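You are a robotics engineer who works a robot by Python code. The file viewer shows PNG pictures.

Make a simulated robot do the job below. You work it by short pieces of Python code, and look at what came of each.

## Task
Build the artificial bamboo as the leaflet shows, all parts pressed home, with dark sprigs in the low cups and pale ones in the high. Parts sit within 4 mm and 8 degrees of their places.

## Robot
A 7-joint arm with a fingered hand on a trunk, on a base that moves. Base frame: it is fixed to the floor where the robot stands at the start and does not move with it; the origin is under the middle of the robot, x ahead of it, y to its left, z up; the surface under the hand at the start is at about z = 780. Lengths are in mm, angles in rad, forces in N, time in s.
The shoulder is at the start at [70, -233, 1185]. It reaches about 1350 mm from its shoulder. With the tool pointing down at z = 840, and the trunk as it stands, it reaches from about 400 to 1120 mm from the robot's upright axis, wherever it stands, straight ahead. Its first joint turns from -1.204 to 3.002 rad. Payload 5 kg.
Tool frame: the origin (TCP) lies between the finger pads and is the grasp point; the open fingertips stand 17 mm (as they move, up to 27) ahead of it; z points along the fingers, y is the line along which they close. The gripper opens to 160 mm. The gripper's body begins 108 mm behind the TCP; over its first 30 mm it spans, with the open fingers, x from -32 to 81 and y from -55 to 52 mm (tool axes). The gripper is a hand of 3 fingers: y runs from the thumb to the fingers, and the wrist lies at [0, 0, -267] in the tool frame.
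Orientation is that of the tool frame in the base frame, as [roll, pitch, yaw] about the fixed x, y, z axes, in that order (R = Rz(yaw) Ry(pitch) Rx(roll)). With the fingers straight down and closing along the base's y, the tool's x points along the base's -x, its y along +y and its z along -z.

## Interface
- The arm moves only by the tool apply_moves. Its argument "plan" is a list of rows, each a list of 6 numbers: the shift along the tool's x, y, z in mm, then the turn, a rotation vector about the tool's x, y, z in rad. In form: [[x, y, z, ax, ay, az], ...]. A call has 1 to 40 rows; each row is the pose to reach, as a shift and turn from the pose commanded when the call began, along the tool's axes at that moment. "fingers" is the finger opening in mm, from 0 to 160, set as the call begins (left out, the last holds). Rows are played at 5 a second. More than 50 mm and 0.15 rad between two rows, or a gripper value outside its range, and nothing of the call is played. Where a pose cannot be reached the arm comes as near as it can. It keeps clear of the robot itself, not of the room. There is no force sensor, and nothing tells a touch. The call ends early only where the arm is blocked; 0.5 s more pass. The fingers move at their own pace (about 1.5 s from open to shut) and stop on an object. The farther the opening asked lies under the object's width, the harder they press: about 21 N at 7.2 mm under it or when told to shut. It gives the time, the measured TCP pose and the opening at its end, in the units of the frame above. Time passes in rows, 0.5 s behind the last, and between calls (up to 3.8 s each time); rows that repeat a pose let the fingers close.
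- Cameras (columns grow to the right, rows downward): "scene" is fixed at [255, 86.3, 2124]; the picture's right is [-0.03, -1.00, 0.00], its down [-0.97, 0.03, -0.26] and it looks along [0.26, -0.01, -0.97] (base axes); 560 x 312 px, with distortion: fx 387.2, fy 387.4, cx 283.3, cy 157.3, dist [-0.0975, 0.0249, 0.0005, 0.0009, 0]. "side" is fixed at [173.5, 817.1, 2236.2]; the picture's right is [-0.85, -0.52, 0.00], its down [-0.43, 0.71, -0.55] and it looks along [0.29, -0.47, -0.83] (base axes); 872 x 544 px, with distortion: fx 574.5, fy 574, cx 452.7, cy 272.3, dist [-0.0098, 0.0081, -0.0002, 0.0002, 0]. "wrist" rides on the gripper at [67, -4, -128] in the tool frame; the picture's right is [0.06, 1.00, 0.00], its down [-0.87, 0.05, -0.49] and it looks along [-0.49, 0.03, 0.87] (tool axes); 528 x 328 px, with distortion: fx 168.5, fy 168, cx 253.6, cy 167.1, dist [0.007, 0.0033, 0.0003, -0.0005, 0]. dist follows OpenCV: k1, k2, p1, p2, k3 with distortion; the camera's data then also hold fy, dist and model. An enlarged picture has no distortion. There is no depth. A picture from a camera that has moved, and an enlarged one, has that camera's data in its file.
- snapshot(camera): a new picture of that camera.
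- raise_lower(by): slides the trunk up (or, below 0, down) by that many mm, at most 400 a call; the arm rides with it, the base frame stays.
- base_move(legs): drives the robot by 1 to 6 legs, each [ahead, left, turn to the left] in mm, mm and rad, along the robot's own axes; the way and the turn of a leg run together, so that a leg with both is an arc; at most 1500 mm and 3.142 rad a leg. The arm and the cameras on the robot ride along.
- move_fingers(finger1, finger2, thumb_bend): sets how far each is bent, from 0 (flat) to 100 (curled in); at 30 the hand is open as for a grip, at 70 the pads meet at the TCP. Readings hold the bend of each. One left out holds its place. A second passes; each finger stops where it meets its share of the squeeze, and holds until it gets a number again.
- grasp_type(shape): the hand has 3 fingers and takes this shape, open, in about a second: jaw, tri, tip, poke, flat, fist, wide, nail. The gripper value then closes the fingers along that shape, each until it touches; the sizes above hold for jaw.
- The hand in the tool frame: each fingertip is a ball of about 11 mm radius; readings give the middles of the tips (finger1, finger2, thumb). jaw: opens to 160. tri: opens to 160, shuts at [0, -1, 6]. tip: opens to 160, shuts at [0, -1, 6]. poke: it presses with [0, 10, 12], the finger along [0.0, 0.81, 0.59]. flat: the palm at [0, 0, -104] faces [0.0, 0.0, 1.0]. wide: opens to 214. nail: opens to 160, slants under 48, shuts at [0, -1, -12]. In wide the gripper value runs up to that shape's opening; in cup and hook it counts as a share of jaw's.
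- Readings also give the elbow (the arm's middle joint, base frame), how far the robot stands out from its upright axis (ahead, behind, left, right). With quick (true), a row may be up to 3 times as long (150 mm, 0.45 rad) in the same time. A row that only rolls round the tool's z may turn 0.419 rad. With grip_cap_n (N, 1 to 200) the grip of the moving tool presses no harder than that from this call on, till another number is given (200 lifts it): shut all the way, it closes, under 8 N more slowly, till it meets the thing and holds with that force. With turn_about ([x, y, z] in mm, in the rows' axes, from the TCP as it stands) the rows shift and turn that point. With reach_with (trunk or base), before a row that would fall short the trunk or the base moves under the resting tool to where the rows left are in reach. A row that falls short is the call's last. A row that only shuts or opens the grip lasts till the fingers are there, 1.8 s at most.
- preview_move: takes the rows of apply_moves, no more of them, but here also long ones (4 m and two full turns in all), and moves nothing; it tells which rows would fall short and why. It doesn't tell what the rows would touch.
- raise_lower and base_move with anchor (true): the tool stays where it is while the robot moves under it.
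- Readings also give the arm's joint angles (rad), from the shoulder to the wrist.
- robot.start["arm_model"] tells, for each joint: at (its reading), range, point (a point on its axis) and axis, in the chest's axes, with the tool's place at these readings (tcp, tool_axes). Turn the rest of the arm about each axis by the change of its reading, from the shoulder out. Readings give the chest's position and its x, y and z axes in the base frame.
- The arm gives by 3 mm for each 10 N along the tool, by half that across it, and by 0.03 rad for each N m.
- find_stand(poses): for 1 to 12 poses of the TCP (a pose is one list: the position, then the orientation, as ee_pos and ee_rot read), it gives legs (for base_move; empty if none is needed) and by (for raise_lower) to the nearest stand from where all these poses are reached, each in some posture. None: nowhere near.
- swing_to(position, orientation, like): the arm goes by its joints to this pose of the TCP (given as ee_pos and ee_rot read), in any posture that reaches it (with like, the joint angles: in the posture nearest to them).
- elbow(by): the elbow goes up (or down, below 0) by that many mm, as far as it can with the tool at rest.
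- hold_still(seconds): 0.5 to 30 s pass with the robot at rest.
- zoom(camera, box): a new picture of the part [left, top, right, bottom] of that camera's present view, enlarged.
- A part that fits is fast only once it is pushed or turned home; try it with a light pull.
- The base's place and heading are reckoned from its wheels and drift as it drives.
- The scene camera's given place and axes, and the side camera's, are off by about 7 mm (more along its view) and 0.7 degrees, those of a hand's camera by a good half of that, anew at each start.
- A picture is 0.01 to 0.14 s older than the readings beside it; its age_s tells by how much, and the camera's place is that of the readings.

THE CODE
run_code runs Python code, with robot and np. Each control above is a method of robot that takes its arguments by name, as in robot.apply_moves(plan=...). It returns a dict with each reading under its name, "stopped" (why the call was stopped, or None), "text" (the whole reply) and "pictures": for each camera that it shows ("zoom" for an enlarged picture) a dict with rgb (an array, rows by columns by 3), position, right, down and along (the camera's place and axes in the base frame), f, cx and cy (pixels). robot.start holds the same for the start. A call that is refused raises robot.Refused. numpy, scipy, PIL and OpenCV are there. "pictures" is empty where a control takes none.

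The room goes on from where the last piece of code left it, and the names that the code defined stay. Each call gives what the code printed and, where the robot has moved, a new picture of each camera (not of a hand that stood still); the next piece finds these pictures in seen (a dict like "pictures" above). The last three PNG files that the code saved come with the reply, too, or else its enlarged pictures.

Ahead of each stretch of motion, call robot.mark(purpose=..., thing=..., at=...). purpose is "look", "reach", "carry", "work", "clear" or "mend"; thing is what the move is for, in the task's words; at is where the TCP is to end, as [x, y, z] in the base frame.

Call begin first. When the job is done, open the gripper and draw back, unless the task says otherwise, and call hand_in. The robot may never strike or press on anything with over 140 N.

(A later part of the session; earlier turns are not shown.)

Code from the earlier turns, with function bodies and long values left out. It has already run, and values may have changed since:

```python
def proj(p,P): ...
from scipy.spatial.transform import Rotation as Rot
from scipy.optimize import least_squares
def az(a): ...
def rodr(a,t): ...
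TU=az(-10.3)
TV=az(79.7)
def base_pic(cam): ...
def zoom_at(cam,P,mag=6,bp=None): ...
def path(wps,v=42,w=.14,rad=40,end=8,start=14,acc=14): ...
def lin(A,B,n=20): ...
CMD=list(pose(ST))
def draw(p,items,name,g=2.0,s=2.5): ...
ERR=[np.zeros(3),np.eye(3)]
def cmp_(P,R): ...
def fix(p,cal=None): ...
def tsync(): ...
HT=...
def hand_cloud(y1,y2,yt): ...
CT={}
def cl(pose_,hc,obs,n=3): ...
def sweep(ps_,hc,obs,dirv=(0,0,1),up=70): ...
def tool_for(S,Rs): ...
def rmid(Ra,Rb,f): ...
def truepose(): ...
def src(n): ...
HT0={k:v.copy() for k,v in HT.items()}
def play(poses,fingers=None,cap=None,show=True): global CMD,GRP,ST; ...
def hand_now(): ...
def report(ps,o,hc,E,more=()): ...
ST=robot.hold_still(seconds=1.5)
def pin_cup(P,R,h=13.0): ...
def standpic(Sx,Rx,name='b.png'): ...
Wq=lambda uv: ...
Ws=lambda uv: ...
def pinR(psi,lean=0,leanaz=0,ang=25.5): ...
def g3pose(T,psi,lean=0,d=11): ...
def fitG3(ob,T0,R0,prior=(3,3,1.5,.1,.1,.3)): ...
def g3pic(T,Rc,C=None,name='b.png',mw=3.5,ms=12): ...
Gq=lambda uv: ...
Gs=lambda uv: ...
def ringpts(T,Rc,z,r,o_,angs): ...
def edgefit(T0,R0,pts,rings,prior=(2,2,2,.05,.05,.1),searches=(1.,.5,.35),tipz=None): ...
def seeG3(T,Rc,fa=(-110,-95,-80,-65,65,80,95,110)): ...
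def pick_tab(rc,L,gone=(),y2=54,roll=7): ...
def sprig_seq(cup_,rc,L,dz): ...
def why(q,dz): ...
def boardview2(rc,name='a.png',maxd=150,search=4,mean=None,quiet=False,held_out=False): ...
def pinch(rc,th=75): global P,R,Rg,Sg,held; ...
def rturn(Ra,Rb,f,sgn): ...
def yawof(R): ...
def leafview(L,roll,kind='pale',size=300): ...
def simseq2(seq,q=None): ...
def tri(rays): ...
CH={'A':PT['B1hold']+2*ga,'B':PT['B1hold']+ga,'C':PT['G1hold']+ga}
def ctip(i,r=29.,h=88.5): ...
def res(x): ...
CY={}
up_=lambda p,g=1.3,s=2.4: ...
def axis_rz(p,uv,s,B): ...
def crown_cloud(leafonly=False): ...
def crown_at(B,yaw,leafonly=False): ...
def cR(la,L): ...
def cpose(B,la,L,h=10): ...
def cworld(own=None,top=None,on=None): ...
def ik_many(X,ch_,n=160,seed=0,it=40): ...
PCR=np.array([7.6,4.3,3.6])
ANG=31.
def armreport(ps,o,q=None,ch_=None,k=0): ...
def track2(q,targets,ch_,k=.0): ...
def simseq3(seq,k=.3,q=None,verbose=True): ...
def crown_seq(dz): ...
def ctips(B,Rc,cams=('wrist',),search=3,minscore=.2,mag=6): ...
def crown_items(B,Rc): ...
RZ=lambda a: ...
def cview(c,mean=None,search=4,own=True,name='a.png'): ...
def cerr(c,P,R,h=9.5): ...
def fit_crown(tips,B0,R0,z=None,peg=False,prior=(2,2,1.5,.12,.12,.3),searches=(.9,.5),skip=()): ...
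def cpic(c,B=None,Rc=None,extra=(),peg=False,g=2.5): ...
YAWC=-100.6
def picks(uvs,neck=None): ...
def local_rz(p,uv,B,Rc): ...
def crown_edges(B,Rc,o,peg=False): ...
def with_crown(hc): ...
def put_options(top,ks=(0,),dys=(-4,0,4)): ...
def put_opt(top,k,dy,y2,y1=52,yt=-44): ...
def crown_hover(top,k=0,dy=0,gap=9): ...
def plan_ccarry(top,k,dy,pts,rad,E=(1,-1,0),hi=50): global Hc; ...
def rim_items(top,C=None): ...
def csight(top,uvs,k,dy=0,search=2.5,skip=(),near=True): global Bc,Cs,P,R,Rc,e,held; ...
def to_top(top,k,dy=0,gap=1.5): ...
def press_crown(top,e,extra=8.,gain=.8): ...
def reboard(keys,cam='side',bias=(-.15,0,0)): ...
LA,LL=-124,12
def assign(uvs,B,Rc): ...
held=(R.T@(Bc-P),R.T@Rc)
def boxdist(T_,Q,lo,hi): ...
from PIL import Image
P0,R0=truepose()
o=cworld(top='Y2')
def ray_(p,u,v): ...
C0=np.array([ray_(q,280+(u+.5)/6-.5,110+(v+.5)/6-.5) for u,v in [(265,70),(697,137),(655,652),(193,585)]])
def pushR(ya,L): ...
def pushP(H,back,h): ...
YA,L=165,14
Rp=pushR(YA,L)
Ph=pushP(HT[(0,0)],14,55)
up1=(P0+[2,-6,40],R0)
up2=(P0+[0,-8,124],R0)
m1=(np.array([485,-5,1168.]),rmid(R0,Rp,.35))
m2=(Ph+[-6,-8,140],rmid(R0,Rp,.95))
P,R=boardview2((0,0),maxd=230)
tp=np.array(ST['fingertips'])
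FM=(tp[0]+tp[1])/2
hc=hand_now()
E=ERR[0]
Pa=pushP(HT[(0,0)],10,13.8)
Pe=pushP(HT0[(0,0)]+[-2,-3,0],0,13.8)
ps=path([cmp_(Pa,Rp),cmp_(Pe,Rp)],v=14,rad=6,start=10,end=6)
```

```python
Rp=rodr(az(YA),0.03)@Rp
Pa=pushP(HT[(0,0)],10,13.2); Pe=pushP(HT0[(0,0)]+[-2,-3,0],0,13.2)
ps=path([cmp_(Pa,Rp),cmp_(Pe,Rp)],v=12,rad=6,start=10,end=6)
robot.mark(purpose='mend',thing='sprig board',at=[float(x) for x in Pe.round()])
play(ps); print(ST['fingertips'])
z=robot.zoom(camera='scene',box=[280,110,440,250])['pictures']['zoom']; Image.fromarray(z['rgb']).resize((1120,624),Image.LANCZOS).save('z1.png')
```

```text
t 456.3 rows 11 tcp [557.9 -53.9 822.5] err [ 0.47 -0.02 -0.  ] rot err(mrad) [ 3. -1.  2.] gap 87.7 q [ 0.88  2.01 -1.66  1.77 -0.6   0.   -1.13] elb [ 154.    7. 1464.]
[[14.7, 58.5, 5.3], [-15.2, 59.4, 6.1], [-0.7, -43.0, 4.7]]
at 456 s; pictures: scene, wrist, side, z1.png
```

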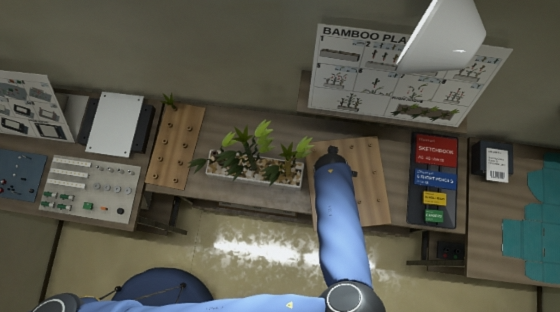

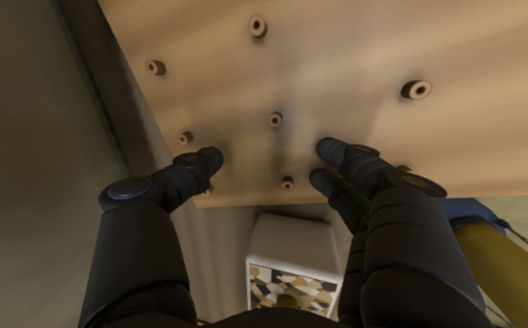

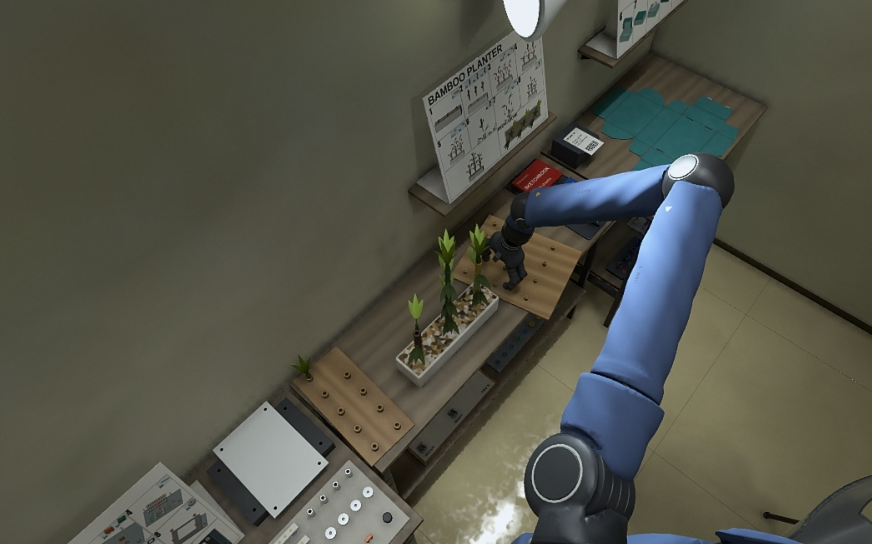

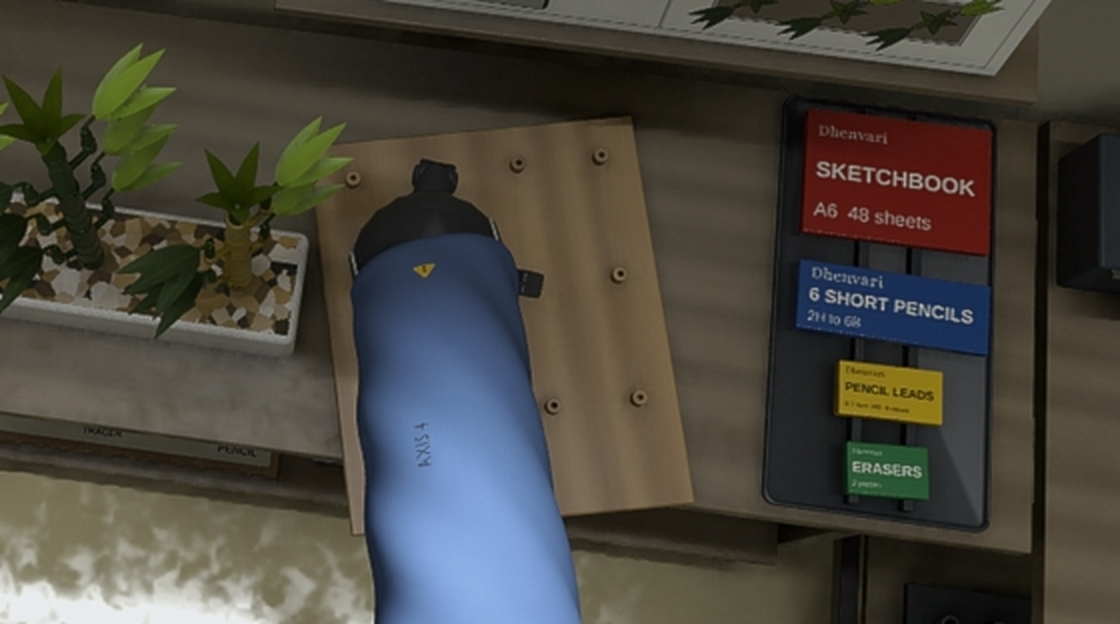

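```python
P,R=boardview2((1,1),maxd=230); tp=np.array(ST['fingertips']); print(P, P+tp@R.T)
bw=base_pic('wrist'); ims=[]
for j in range(3):
    X=P+R@tp[j]; p=zoom_at('wrist',X,5,bw); q=fix(p); d=X-q['position']; d/=np.linalg.norm(d); a=np.cross(d,[1,0,0]); a/=np.linalg.norm(a); b=np.cross(d,a)
    t=np.linspace(0,2*np.pi,40)[:,None]
    ims.append(draw(p,[(X+r*(np.cos(t)*a+np.sin(t)*b),col) for r,col in ((11,(255,0,0)),(9,(0,255,0)))],None,g=3,s=1.5))
Image.fromarray(np.vstack(ims)).save('b.png')
```

```text
(1, 1) [0.1 0. ] (0.84, 0.36); (1, 2) [0. 0.] (0.69, 0.67); (1, 0) [0.  0.1] (0.66, 0.77); (2, 1) [ 0.1 -0.1] (0.78, 0.58); (0, 1) [-0.1  0. ] (1.01, 0.75); (2, 2) [0. 0.] (0.92, 0.59); (0, 0) [-0.1  0.1] (0.49, 0.25); (2, 0) [ 0. -0.] (0.53, 0.31); 
view dev [-0.54 -3.19  1.35] [ 1.1 -1.1 -1. ] cost 1.4 n 8 true-cmd [ 1.7  -2.29 -2.42] [-1. -4.  3.]
[559.13 -56.17 820.08] [[501.63 -56.73 801.12]
 [508.64 -27.7  799.18]
 [600.77 -66.32 826.  ]]
at 456 s; pictures: a.png, b.png
```

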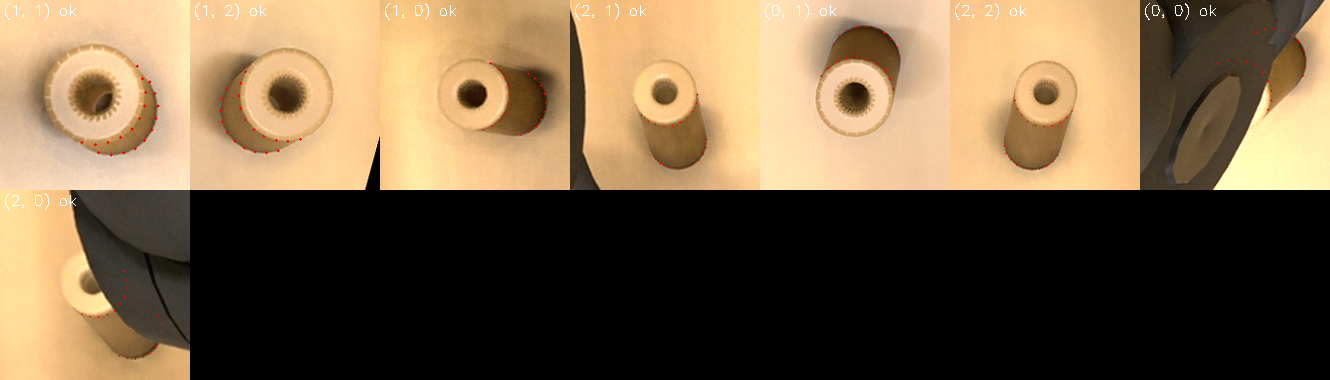

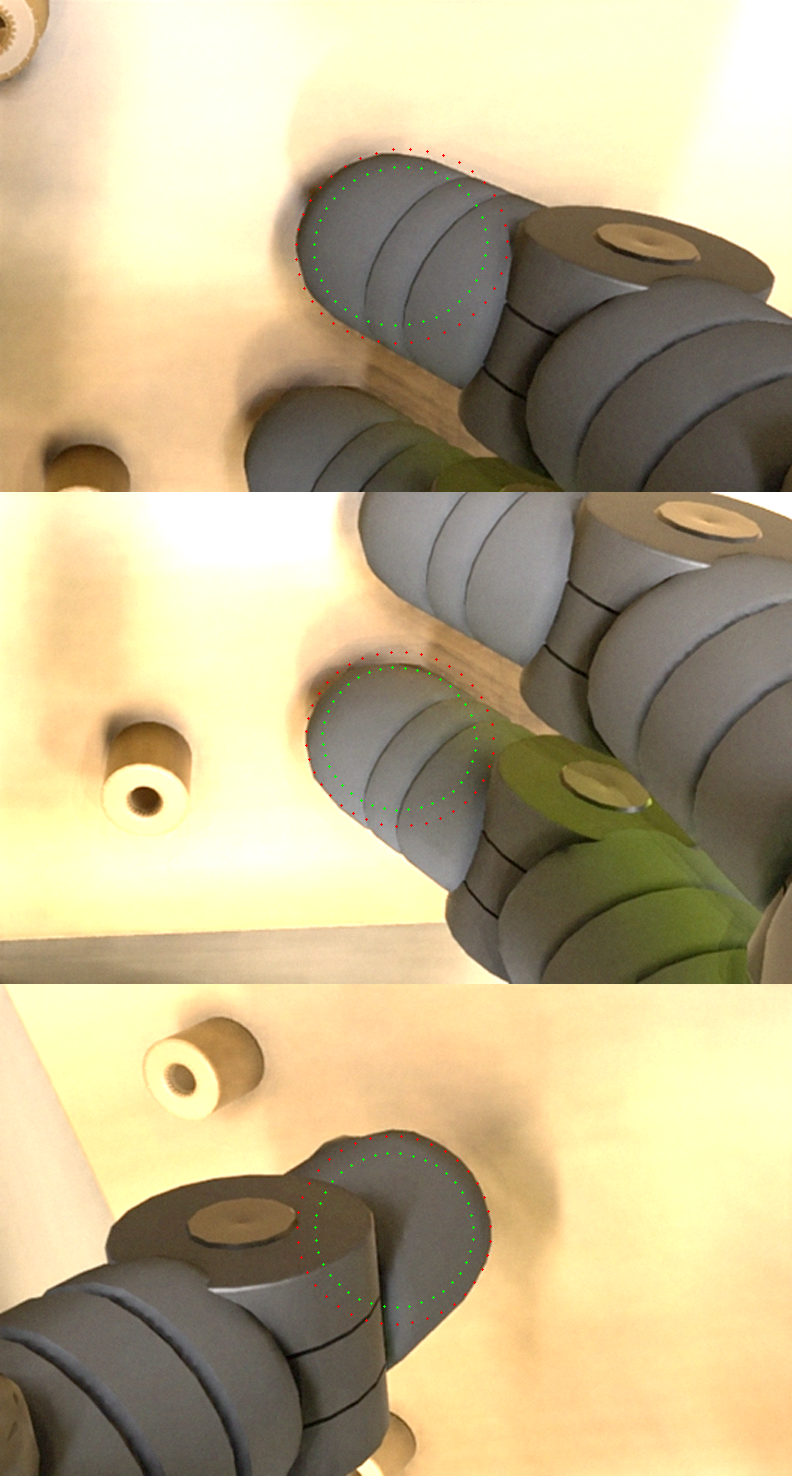

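```python
tsync(); hc=hand_now(); E=ERR[0]; P0,R0=truepose(); F2=np.array([-15.7,59.2,6.0])
def tipP(X,z): return np.array([X[0],X[1],z])-R0@F2
H=HT[(0,0)]; Hs=HT0[(0,0)]+[-2,-2,0]
a0=P0+R0@F2; A=H-24*az(-24); B=Hs-16*az(-27)
wps=[tipP(a0+.25*(A-a0),813),tipP(A+[-3,1,0],816),tipP(A,798.3),tipP(B,798.3)]
ps1=path([cmp_(x,R0) for x in wps[:3]],v=26,rad=[15,8],start=14,end=8)
save=list(CMD); CMD[0],CMD[1]=ps1[-1]; ps2=path([cmp_(wps[3],R0)],v=11,start=10,end=6); CMD[0],CMD[1]=save
ps=ps1+ps2
report(ps,cworld(),hc,E); armreport(ps,cworld())
for P_,R_1 in ps: X=P_+E+R0@F2; print(X.round(1),np.linalg.norm((X-H)[:2]).round(1))
```

```text
14 rows [('board', (1.1, 'f2t', 5)), ('Y1h', (33.2, 'palm', 0)), ('planter', (54.0, 'f2', 0))]
('arm clearance', 103, 13, 'q end', array([ 0.89,  2.01, -1.69,  1.75, -0.58,  0.02, -1.14]), 'marg', 0.44)
every row is in reach
arm to things [('topY2', (48, 0)), ('Y2h', (52, 0)), ('Y2', (83, 0))]
[497.3 -25.6 806.4] 56.2
[474.2 -22.3 813.5] 33.1
[449.  -18.5 814.6] 9.8
[425.6 -15.  815.6] 18.2
[417.9 -14.2 806.1] 25.4
[419.2 -14.6 798.3] 24.0
[429.2 -17.4 798.3] 13.8
[439.2 -20.2 798.3] 4.6
[449.9 -23.1 798.3] 8.8
[460.5 -26.1 798.3] 19.5
[471.2 -29.  798.3] 30.4
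[481.8 -32.  798.3] 41.4
[492.5 -35.  798.3] 52.4
[499.2 -36.8 798.3] 59.3
at 456 s; pictures: scene, wrist, side
```

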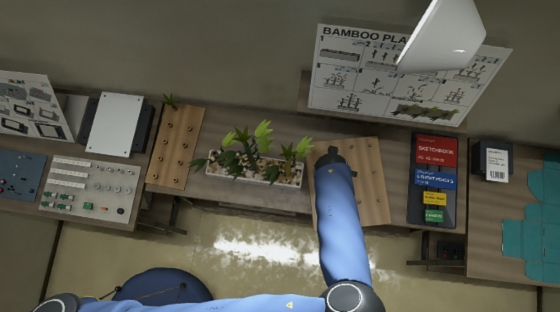

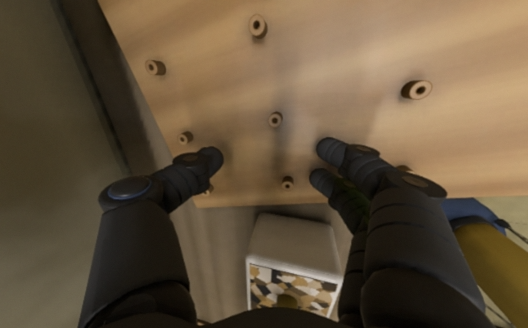

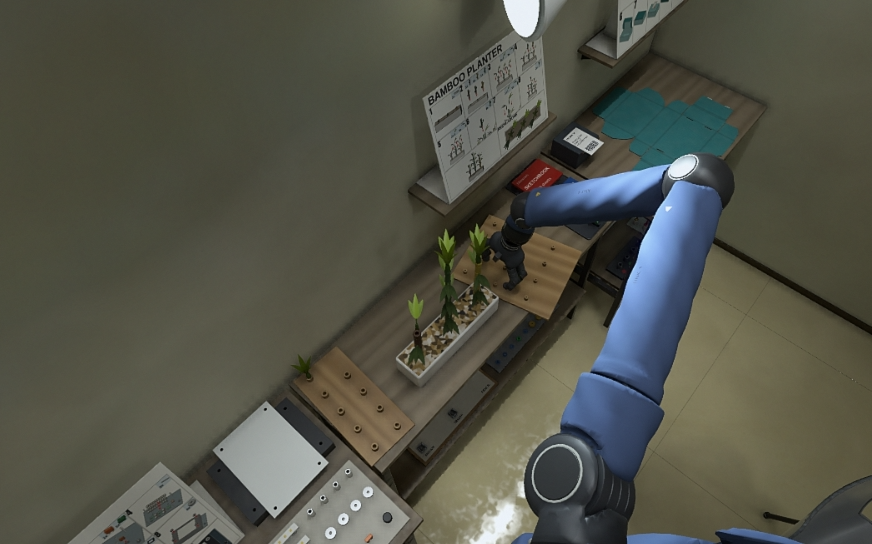

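```python
save=list(CMD); CMD[0],CMD[1]=ps1[-1]; ps2=path([cmp_(wps[3],R0)],v=11,start=2,end=6,acc=5); CMD[0],CMD[1]=save
ps=ps1+ps2; print([round(float((p[0]+E+R0@F2)[0])) for p in ps])
robot.mark(purpose='mend',thing='sprig board',at=[float(x) for x in wps[3].round()])
play(ps); print(ST['fingertips'])
z=robot.zoom(camera='scene',box=[280,110,440,250])['pictures']['zoom']; Image.fromarray(z['rgb']).resize((1120,624),Image.LANCZOS).save('z1.png')
```

```text
[497, 474, 449, 426, 418, 419, 423, 431, 440, 450, 460, 470, 480, 489, 496, 499]
t 460.0 rows 16 tcp [546.5 -63.6 822.4] err [-1.16 -0.18  0.91] rot err(mrad) [7. 3. 2.] gap 87.6 q [ 0.88  2.02 -1.68  1.76 -0.59  0.02 -1.14] elb [ 152.    8. 1463.]
[[14.7, 58.5, 5.3], [-15.1, 64.6, 5.9], [-0.7, -43.0, 4.7]]
at 460 s; pictures: scene, wrist, side, z1.png
```

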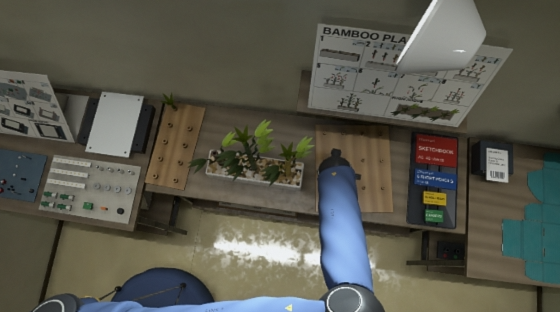

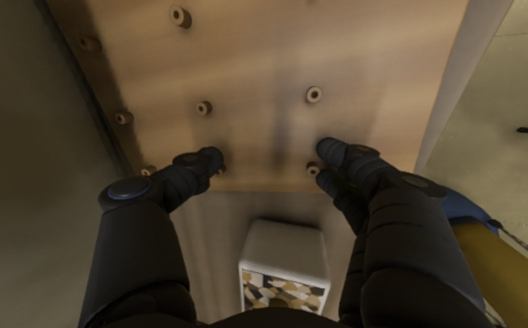

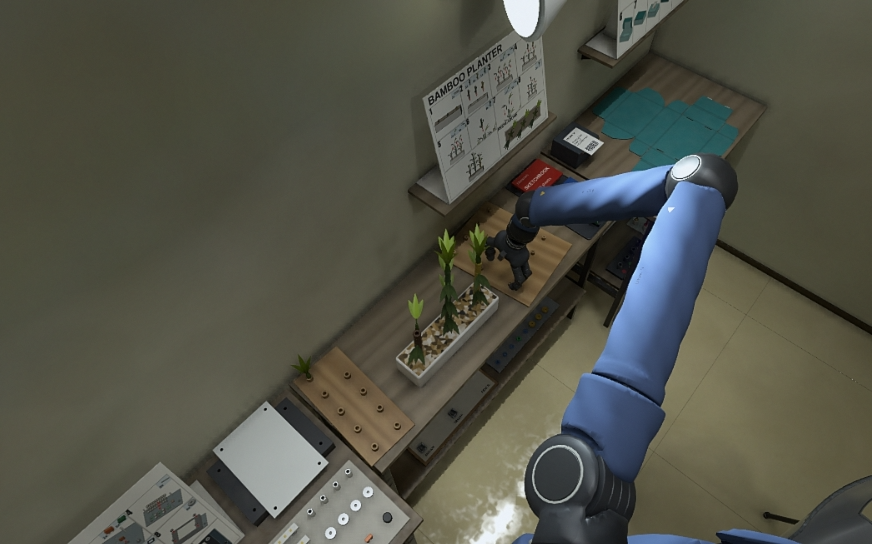

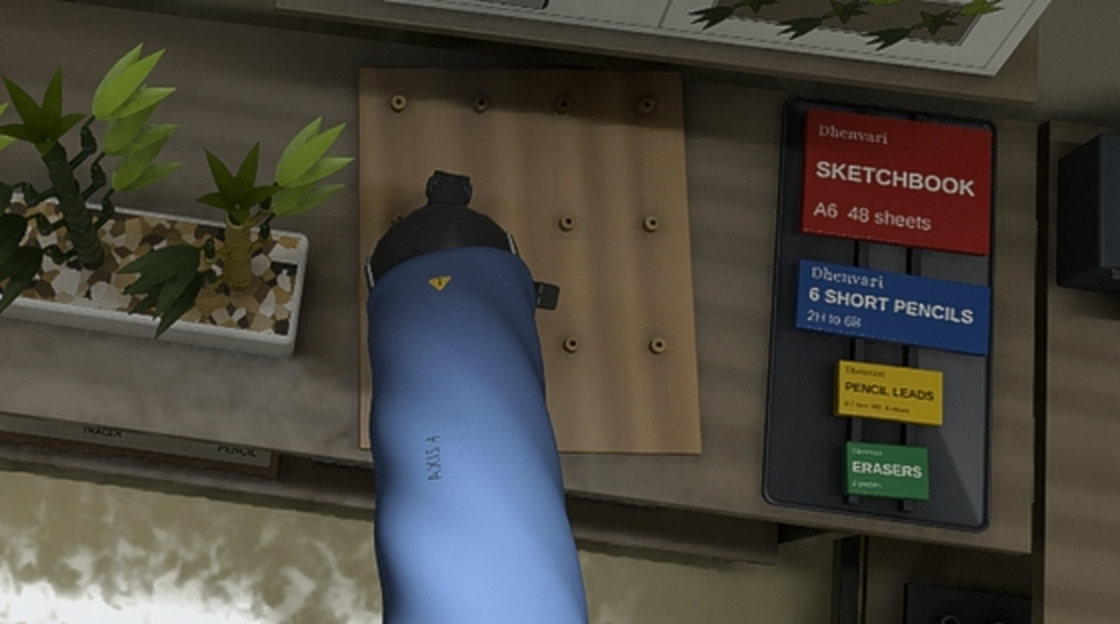

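```python
z['cam']='scene'; q=fix(z)
px={(2,0):(398,101),(2,1):(481,103),(2,2):(563,103),(2,3):(646,104),(1,2):(567,222),(1,3):(652,223),(0,2):(571,344),(0,3):(658,345)}
X=np.array([least_squares(lambda x:proj(q,[x[0],x[1],797.3])[0]-[(u+.5)/2-.5,(v+.5)/2-.5],[550,-100]).x for u,v in px.values()]); Y=np.array([HT0[k][:2] for k in px])
f=lambda x:((Y-C0.mean(0))@rodr([0,0,1],x[2])[:2,:2].T+C0.mean(0)+x[:2]-X).ravel()
s=least_squares(f,[0,0,0]); print('board off',s.x[:2],np.degrees(s.x[2]),abs(s.fun).max())
for k in HT: HT[k]=np.r_[rodr([0,0,1],s.x[2])[:2,:2]@(HT0[k][:2]-C0.mean(0))+C0.mean(0)+s.x[:2],797.3]
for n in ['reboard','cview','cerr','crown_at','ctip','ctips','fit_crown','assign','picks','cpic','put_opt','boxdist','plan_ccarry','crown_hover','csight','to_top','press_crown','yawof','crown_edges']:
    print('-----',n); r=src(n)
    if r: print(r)
```

```text
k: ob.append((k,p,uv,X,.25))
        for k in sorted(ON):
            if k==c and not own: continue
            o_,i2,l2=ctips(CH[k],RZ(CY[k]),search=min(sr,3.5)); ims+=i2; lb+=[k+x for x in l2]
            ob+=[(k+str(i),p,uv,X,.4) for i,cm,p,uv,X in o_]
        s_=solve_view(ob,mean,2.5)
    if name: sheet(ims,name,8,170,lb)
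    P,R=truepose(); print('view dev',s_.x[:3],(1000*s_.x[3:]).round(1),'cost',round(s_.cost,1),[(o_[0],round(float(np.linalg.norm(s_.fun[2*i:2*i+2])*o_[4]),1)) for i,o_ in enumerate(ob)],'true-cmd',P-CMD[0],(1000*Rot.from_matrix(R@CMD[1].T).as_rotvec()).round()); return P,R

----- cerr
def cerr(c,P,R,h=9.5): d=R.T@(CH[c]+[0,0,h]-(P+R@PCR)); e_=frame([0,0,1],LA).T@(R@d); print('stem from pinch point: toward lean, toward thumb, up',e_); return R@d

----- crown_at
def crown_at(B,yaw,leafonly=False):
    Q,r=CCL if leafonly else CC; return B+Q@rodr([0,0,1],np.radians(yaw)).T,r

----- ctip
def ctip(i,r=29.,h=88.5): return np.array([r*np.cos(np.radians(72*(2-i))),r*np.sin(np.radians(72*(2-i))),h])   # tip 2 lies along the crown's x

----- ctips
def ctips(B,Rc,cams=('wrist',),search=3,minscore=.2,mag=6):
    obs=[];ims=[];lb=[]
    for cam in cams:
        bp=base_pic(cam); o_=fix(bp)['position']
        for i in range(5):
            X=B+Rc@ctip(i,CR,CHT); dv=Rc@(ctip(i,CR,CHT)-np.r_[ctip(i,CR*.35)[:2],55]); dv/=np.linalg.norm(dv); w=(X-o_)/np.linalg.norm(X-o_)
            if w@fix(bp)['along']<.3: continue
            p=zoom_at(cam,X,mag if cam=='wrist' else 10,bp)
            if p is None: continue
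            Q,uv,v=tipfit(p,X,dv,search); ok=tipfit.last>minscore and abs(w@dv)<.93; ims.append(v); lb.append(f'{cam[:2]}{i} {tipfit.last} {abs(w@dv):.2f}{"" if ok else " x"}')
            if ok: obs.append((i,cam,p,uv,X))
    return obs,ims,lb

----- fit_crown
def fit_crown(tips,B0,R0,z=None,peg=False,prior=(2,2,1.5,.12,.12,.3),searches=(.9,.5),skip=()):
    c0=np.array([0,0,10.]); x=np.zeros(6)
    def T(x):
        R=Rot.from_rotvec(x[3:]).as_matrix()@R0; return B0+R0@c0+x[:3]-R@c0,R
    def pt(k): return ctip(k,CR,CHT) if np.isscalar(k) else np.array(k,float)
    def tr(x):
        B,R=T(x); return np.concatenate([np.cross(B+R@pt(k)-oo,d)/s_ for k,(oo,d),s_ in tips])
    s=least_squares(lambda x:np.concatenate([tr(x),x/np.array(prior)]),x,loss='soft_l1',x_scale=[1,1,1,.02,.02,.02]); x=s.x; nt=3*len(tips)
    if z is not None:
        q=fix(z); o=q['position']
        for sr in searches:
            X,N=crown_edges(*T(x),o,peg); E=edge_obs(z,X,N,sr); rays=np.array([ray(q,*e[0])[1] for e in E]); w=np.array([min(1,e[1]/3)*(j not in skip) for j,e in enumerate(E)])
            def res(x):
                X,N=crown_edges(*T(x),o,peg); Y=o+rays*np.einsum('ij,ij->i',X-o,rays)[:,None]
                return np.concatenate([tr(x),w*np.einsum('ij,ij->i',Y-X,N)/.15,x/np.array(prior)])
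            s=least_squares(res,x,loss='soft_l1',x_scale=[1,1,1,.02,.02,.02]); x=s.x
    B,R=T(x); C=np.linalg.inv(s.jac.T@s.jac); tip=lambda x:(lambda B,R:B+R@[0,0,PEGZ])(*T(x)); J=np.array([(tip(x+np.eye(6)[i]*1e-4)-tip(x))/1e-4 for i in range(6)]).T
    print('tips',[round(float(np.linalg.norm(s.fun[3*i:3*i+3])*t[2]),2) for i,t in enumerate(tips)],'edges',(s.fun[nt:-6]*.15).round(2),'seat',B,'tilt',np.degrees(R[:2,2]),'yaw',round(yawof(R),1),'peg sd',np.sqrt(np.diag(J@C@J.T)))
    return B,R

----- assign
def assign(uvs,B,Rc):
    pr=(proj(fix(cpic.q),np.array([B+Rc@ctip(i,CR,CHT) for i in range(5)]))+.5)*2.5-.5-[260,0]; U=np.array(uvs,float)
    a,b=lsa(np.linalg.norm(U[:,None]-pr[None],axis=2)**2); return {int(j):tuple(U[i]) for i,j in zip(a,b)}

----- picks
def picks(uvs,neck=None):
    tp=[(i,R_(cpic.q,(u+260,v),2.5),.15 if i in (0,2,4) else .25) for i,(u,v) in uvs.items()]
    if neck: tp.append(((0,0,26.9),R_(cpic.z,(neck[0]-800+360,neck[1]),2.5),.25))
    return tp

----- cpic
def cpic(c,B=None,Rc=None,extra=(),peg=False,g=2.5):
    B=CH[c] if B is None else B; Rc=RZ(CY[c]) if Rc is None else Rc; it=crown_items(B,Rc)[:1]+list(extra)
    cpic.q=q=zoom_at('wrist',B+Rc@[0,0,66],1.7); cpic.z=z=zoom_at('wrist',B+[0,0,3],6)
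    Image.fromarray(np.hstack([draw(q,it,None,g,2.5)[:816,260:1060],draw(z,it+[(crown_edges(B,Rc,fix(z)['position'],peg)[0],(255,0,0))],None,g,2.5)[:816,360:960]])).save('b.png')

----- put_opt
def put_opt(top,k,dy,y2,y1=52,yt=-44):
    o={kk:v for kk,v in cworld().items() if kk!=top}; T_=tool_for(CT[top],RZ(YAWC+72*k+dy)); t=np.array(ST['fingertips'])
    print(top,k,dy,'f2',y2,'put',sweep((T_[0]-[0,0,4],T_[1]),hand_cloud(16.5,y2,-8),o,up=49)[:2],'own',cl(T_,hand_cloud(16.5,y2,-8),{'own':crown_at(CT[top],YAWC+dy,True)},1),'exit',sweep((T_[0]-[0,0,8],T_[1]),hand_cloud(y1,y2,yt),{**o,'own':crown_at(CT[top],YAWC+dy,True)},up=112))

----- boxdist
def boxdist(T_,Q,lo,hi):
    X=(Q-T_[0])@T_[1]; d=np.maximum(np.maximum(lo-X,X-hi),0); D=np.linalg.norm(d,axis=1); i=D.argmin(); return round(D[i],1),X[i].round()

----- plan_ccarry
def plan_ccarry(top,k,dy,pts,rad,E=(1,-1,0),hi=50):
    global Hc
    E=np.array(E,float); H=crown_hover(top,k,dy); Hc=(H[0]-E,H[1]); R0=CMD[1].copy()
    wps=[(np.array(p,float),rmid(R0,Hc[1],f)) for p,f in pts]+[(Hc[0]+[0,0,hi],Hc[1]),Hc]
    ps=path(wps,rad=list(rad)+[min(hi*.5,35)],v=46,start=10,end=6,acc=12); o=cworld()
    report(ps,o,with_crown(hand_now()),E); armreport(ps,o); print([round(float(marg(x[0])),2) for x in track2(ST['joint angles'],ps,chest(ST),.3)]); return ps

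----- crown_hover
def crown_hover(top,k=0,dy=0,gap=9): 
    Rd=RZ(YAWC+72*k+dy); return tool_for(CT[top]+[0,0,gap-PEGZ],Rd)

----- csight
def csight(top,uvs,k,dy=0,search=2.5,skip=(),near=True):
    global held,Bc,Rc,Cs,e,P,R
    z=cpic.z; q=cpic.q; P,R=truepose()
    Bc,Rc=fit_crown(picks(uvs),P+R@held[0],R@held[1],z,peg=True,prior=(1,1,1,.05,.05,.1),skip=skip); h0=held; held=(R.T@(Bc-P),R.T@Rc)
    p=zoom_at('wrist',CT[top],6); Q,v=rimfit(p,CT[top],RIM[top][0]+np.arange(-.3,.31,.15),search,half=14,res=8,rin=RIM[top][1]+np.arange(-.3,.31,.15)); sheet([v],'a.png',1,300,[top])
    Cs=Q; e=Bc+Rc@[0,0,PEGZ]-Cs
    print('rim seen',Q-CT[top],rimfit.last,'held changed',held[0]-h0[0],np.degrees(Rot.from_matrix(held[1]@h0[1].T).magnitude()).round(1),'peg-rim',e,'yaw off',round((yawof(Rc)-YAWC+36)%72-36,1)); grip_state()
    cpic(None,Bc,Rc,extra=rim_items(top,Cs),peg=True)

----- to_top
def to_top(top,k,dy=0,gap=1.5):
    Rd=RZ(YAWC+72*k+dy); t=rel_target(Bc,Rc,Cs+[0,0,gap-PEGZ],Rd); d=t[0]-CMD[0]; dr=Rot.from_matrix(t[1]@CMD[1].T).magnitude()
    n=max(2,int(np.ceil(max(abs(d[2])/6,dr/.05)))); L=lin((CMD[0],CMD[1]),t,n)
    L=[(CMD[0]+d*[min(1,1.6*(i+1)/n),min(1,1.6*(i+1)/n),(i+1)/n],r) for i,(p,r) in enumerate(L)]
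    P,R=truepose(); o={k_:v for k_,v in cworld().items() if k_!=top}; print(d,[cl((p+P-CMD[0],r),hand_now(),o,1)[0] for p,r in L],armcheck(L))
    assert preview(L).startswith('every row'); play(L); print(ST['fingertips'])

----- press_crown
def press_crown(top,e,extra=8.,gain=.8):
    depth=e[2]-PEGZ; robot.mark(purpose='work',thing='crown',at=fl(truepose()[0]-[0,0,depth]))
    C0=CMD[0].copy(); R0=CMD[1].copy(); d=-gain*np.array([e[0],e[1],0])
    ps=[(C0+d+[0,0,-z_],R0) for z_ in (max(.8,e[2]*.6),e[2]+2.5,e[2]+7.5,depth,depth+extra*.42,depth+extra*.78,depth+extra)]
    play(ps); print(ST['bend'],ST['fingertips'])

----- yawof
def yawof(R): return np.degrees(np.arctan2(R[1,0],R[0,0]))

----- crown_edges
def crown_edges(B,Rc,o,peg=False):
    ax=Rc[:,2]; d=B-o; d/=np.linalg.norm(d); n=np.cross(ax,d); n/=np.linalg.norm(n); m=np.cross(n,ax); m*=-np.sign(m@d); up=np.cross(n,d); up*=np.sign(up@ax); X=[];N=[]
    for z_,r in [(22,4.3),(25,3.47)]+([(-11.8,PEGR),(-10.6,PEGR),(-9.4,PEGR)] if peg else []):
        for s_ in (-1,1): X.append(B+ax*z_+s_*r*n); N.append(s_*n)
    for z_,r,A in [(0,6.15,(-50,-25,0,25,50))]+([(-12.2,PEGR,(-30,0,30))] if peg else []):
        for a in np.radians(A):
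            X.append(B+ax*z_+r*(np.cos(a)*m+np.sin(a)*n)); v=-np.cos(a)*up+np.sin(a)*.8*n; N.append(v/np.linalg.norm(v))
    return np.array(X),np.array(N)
at 460 s; pictures: none, as the robot has not moved
```

```python
print('board off',s.x[:2],np.degrees(s.x[2]),abs(s.fun).max())
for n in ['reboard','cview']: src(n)
print(CH,CY,ANG,PCR,LA,LL,YAWC,CT)
print(ST['bend'],ST['fingertips'])
```

```text
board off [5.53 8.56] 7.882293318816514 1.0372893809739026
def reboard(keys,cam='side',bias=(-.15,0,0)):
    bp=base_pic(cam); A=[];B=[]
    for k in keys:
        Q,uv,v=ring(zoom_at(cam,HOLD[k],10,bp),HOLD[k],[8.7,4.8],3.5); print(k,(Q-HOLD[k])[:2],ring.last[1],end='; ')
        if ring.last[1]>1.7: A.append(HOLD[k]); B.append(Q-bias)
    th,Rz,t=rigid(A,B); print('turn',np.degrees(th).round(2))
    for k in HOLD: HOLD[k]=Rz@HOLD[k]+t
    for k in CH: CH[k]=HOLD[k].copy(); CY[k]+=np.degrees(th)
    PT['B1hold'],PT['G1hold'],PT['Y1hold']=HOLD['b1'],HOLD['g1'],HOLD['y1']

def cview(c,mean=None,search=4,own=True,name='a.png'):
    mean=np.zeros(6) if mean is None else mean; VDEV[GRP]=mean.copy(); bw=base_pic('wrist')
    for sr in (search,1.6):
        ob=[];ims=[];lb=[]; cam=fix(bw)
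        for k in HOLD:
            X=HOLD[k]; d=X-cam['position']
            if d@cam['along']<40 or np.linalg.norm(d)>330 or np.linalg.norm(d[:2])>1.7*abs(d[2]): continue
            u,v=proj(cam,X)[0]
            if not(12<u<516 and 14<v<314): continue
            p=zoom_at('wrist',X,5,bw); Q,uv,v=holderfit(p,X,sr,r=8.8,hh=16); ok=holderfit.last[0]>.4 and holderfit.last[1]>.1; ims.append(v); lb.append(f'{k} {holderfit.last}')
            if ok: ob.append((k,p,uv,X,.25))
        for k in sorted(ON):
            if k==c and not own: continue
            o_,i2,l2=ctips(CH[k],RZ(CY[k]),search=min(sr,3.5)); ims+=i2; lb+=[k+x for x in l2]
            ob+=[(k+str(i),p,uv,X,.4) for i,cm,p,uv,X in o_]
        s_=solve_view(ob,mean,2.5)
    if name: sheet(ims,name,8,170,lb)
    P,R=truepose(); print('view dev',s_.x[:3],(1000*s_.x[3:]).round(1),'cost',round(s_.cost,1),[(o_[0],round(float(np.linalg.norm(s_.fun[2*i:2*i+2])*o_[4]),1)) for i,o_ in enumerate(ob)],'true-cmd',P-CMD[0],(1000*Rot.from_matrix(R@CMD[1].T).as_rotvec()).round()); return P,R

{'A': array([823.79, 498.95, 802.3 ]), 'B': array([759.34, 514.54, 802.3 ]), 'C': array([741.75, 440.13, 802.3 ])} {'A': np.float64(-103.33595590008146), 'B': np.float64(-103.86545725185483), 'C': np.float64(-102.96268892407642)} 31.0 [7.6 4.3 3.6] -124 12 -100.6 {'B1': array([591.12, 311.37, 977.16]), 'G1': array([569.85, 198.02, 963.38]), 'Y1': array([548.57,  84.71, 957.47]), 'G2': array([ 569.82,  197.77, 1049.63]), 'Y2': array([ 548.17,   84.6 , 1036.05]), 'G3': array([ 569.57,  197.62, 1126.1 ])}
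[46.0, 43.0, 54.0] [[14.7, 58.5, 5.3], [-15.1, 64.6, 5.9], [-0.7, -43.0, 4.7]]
at 460 s; pictures: none, as the robot has not moved
```

```python
reboard(('b1','g1','y1','h4','h5','h6','C','B')); print(CH['A'],CY['A'])
oA=cworld('A')
held_keep=held
for la in (-172,-168,-164,-160,-156,-152):
  for L in (14,18,21):
    T_=cpose(CH['A'],la,L,10.3); hcO=hand_cloud(52.5,52.5,-53); hcC=hand_cloud(16.5,55,-8)
    held=(T_[1].T@(CH['A']-T_[0]),T_[1].T@RZ(CY['A']))
    Tp=tool_for(CT['B1'],RZ(YAWC-72)); oP={k:v for k,v in cworld(on=set()).items() if k!='B1'}
    lean=np.degrees(np.arctan2(-Tp[1][1,2],-Tp[1][0,2]))
    print(la,L,'pick',sweep(T_,hcO,oA,up=112)[:2],cl(T_,hcC,oA,1),'| put lean',round(lean),sweep((Tp[0]-[0,0,4],Tp[1]),hcC,oP,up=49)[:2],'exit',sweep((Tp[0]-[0,0,8],Tp[1]),hand_cloud(52,55,-44),{**oP,'own':crown_at(CT['B1'],YAWC,True)},up=112)[:2])
held=held_keep
```

```text
b1 [0.6 0.7] 2.16; g1 [0.6 0.7] 2.04; y1 [0.65 0.4 ] 2.2; h4 [0.65 0.5 ] 2.09; h5 [0.7  0.25] 2.23; h6 [0.85 0.2 ] 2.2; C [0.95 1.05] 2.02; B [0.75 0.8 ] 2.03; turn 0.17
[824.66 500.03 802.3 ] -103.16619878777986
-172 14 pick [('shelf', 4.5, 'f2'), ('board', 8.1, 'tht')] [('crownA', 1.2, 'f1')] | put lean 119 [('B1h', 3.4, 'f2t'), ('G2l', 17.7, 'th')] exit [('B1h', 3.5, 'f2t'), ('own', 4.3, 'f1')]
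-172 18 pick [('board', 6.5, 'tht'), ('shelf', 6.5, 'f2')] [('crownA', 0.7, 'f1')] | put lean 119 [('B1h', 3.8, 'f2t'), ('G2l', 19.5, 'th')] exit [('B1h', 3.9, 'f2t'), ('own', 4.3, 'f1')]
-172 21 pick [('board', 5.4, 'tht'), ('shelf', 8.2, 'f2')] [('crownA', 1.8, 'f1')] | put lean 119 [('B1h', 4.4, 'f2t'), ('G2l', 20.5, 'th')] exit [('B1h', 4.1, 'f2t'), ('own', 5.7, 'f1')]
-168 14 pick [('crownA', 7.8, 'f1'), ('board', 8.1, 'tht')] [('crownA', 0.3, 'f1')] | put lean 123 [('B1h', 7.2, 'f2t'), ('G2l', 14.2, 'th')] exit [('own', 3.7, 'f1'), ('G2l', 6.9, 'th')]
-168 18 pick [('board', 6.5, 'tht'), ('crownA', 8.1, 'f1')] [('crownA', 0.6, 'f1')] | put lean 123 [('B1h', 7.6, 'f2t'), ('G2l', 16.1, 'th')] exit [('own', 4.4, 'f1'), ('G2l', 7.0, 'tht')]
-168 21 pick [('board', 5.4, 'tht'), ('crownA', 9.1, 'f1')] [('crownA', 2.3, 'f1')] | put lean 123 [('B1h', 7.9, 'f2t'), ('G2l', 17.4, 'th')] exit [('own', 6.3, 'f1'), ('G2l', 6.8, 'tht')]
-164 14 pick [('crownA', 7.6, 'f1'), ('board', 8.1, 'tht')] [('crownA', -0.1, 'f1')] | put lean 127 [('G2l', 10.8, 'th'), ('B1h', 11.0, 'f2t')] exit [('G2l', 2.7, 'th'), ('own', 3.4, 'f1')]
-164 18 pick [('board', 6.5, 'tht'), ('crownA', 8.5, 'f1')] [('crownA', 1.1, 'f1')] | put lean 127 [('B1h', 11.3, 'f2t'), ('G2l', 12.6, 'th')] exit [('G2l', 3.5, 'tht'), ('own', 4.9, 'f1')]
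-164 21 pick [('board', 5.4, 'tht'), ('crownA', 9.2, 'f1')] [('crownA', 3.2, 'f1')] | put lean 127 [('B1h', 11.4, 'f2t'), ('G2l', 13.7, 'th')] exit [('G2l', 3.6, 'tht'), ('own', 5.3, 'f2')]
-160 14 pick [('crownA', 7.6, 'f1'), ('board', 8.1, 'tht')] [('crownA', -0.1, 'f1')] | put lean 131 [('G2l', 6.7, 'th'), ('G3l', 7.0, 'palm')] exit [('G2l', -1.6, 'th'), ('own', 3.5, 'f1')]
-160 18 pick [('board', 6.5, 'tht'), ('crownA', 8.7, 'f1')] [('crownA', 1.9, 'f1')] | put lean 131 [('G2l', 9.1, 'th'), ('B1h', 13.2, 'tht')] exit [('G2l', -0.5, 'th'), ('G1l', 5.5, 'tht')]
-160 21 pick [('board', 5.4, 'tht'), ('crownA', 9.0, 'f2')] [('crownA', 4.5, 'f1')] | put lean 131 [('G2l', 10.1, 'th'), ('B1h', 13.2, 'tht')] exit [('G2l', -0.2, 'th'), ('own', 4.0, 'f2')]
-156 14 pick [('crownA', 8.0, 'f1'), ('board', 8.1, 'tht')] [('crownA', 0.4, 'f1')] | put lean 135 [('G2l', 2.5, 'th'), ('G3l', 3.0, 'palm')] exit [('G2l', -5.9, 'th'), ('G3l', 3.0, 'palm')]
-156 18 pick [('board', 6.5, 'tht'), ('crownA', 9.0, 'f1')] [('crownA', 3.1, 'f1')] | put lean 135 [('G2l', 5.3, 'th'), ('G3l', 10.3, 'palm')] exit [('G2l', -4.6, 'th'), ('G1l', 4.7, 'tht')]
-156 21 pick [('board', 5.4, 'tht'), ('crownA', 7.5, 'f2')] [('crownA', 5.9, 'f1')] | put lean 135 [('G2l', 6.5, 'th'), ('B1h', 12.3, 'tht')] exit [('G2l', -4.5, 'th'), ('own', 2.9, 'f2')]
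-152 14 pick [('board', 8.1, 'tht'), ('crownA', 8.6, 'f1')] [('crownA', 1.3, 'f1')] | put lean 139 [('G2l', -1.6, 'th'), ('G3l', -1.1, 'palm')] exit [('G2l', -9.9, 'th'), ('G3l', -1.0, 'palm')]
-152 18 pick [('board', 6.5, 'tht'), ('crownA', 9.1, 'f2')] [('crownA', 4.5, 'f1')] | put lean 139 [('G2l', 1.2, 'th'), ('G3l', 6.1, 'palm')] exit [('G2l', -8.4, 'th'), ('G1l', 3.5, 'th')]
-152 21 pick [('board', 5.4, 'tht'), ('crownA', 6.1, 'f2')] [('crownA', 6.6, 'f2')] | put lean 139 [('G2l', 2.8, 'th'), ('B1h', 11.4, 'tht')] exit [('G2l', -8.5, 'th'), ('own', 2.0, 'f2')]
at 460 s; pictures: 6194_zoom.png, 6195_zoom.png, 6196_zoom.png
```

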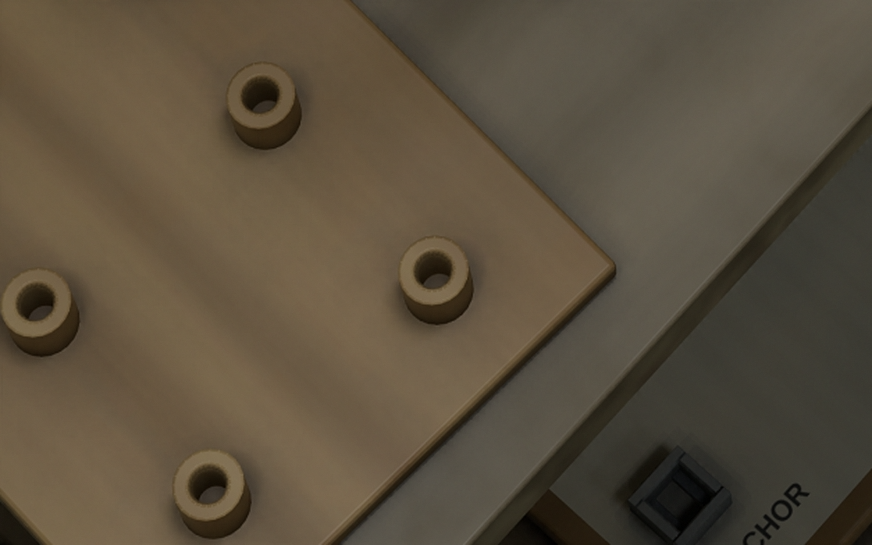

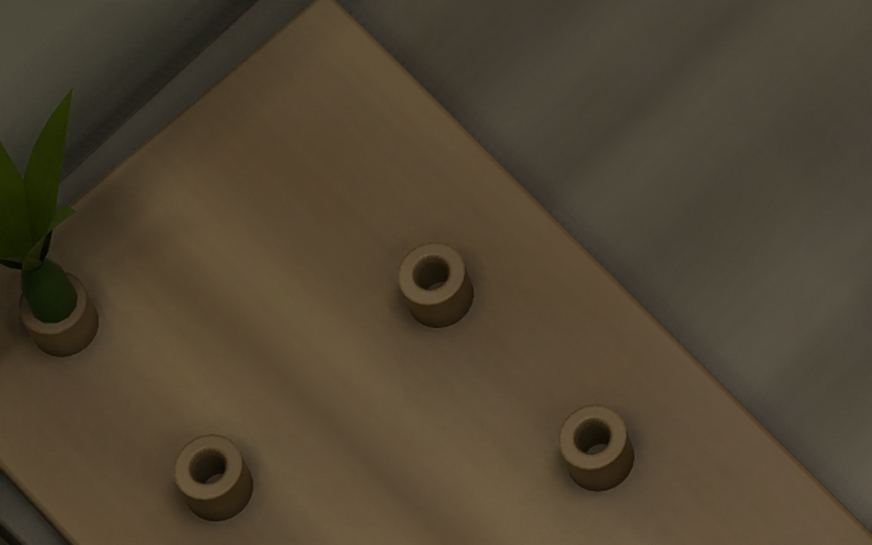

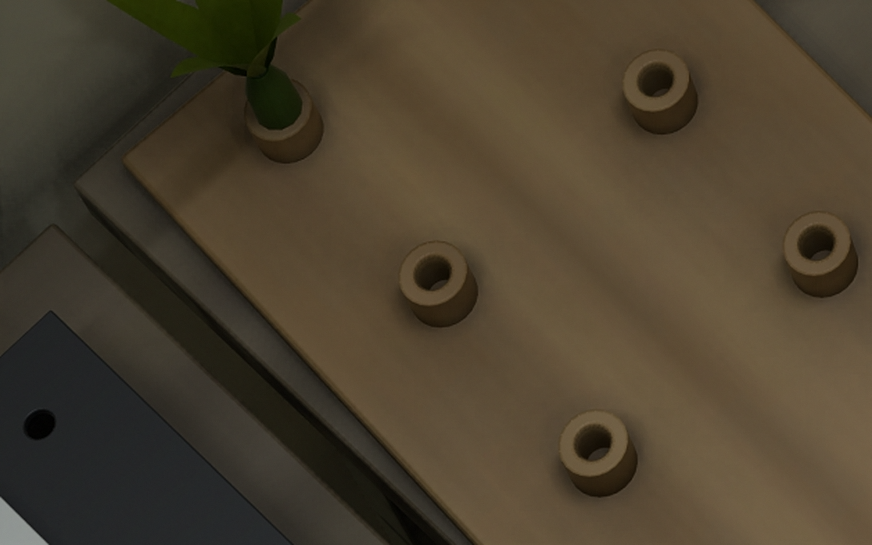

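```python
print(TU,TV,CH['A']@TU)
for la in (-166,-164,-162,-160):
  for L in (18,21):
    T_=cpose(CH['A'],la,L,10.3); out=[]
    for g in (76,82):
        y=g/2+11.5; hcO=hand_cloud(y,y,-y-.5); X=T_[0]+hcO[0]@T_[1].T; u=X@TU+hcO[1]; out.append((g,round(u.max(),1),hcO[2][u.argmax()],X[u.argmax()].round(),sweep(T_,hcO,{'crownA':oA['crownA']},up=112)[:2]))
    print(la,L,out)
# wall / table back edge in the side camera
p=zoom_at('side',CH['A']+[30,0,-10],5); 
it=[(np.array([u*TU+v*TV+[0,0,780] for v in np.arange(480,720,8)]),c) for u,c in ((755,(255,0,0)),(765,(0,255,0)),(775,(0,0,255)))]
draw(p,it,'a.png',g=2.5,s=1.3)
p=zoom_at('scene',CH['A']+[30,0,-10],5); draw(p,it,'b.png',g=2.5,s=2);
```

```text
[ 0.98 -0.18  0.  ] [0.18 0.98 0.  ] 721.967650195189
-166 18 [(76, np.float64(758.7), np.str_('f2'), array([856., 548., 844.]), [('board', 7.0, 'tht'), ('crownA', 8.0, 'f1')]), (82, np.float64(758.9), np.str_('f2'), array([856., 550., 845.]), [('board', 6.5, 'tht'), ('crownA', 8.3, 'f1')])]
-166 21 [(76, np.float64(757.9), np.str_('f2t'), array([858., 536., 826.]), [('board', 6.0, 'tht'), ('crownA', 8.5, 'f1')]), (82, np.float64(758.1), np.str_('f2t'), array([858., 539., 826.]), [('board', 5.4, 'tht'), ('crownA', 9.1, 'f1')])]
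-164 18 [(76, np.float64(757.0), np.str_('f2t'), array([857., 537., 823.]), [('board', 7.0, 'tht'), ('crownA', 7.9, 'f1')]), (82, np.float64(757.2), np.str_('f2t'), array([858., 540., 824.]), [('board', 6.5, 'tht'), ('crownA', 8.5, 'f1')])]
-164 21 [(76, np.float64(756.4), np.str_('f2t'), array([856., 537., 826.]), [('board', 6.0, 'tht'), ('crownA', 8.6, 'f1')]), (82, np.float64(756.6), np.str_('f2t'), array([857., 540., 826.]), [('board', 5.4, 'tht'), ('crownA', 9.2, 'f1')])]
-162 18 [(76, np.float64(755.5), np.str_('f2t'), array([856., 539., 823.]), [('board', 7.0, 'tht'), ('crownA', 7.9, 'f1')]), (82, np.float64(755.6), np.str_('f2t'), array([856., 541., 824.]), [('board', 6.5, 'tht'), ('crownA', 8.6, 'f1')])]
-162 21 [(76, np.float64(754.9), np.str_('f2t'), array([855., 538., 826.]), [('board', 6.0, 'tht'), ('crownA', 8.8, 'f1')]), (82, np.float64(755.0), np.str_('f2t'), array([856., 541., 826.]), [('board', 5.4, 'tht'), ('crownA', 9.4, 'f1')])]
-160 18 [(76, np.float64(754.0), np.str_('f2t'), array([854., 540., 823.]), [('board', 7.0, 'tht'), ('crownA', 8.0, 'f1')]), (82, np.float64(753.9), np.str_('f2t'), array([855., 543., 824.]), [('board', 6.5, 'tht'), ('crownA', 8.7, 'f1')])]
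-160 21 [(76, np.float64(753.4), np.str_('f2t'), array([854., 539., 826.]), [('board', 6.0, 'tht'), ('crownA', 8.5, 'f2')]), (82, np.float64(753.4), np.str_('f2t'), array([854., 542., 826.]), [('board', 5.4, 'tht'), ('crownA', 9.0, 'f2')])]
at 460 s; pictures: a.png, b.png
```

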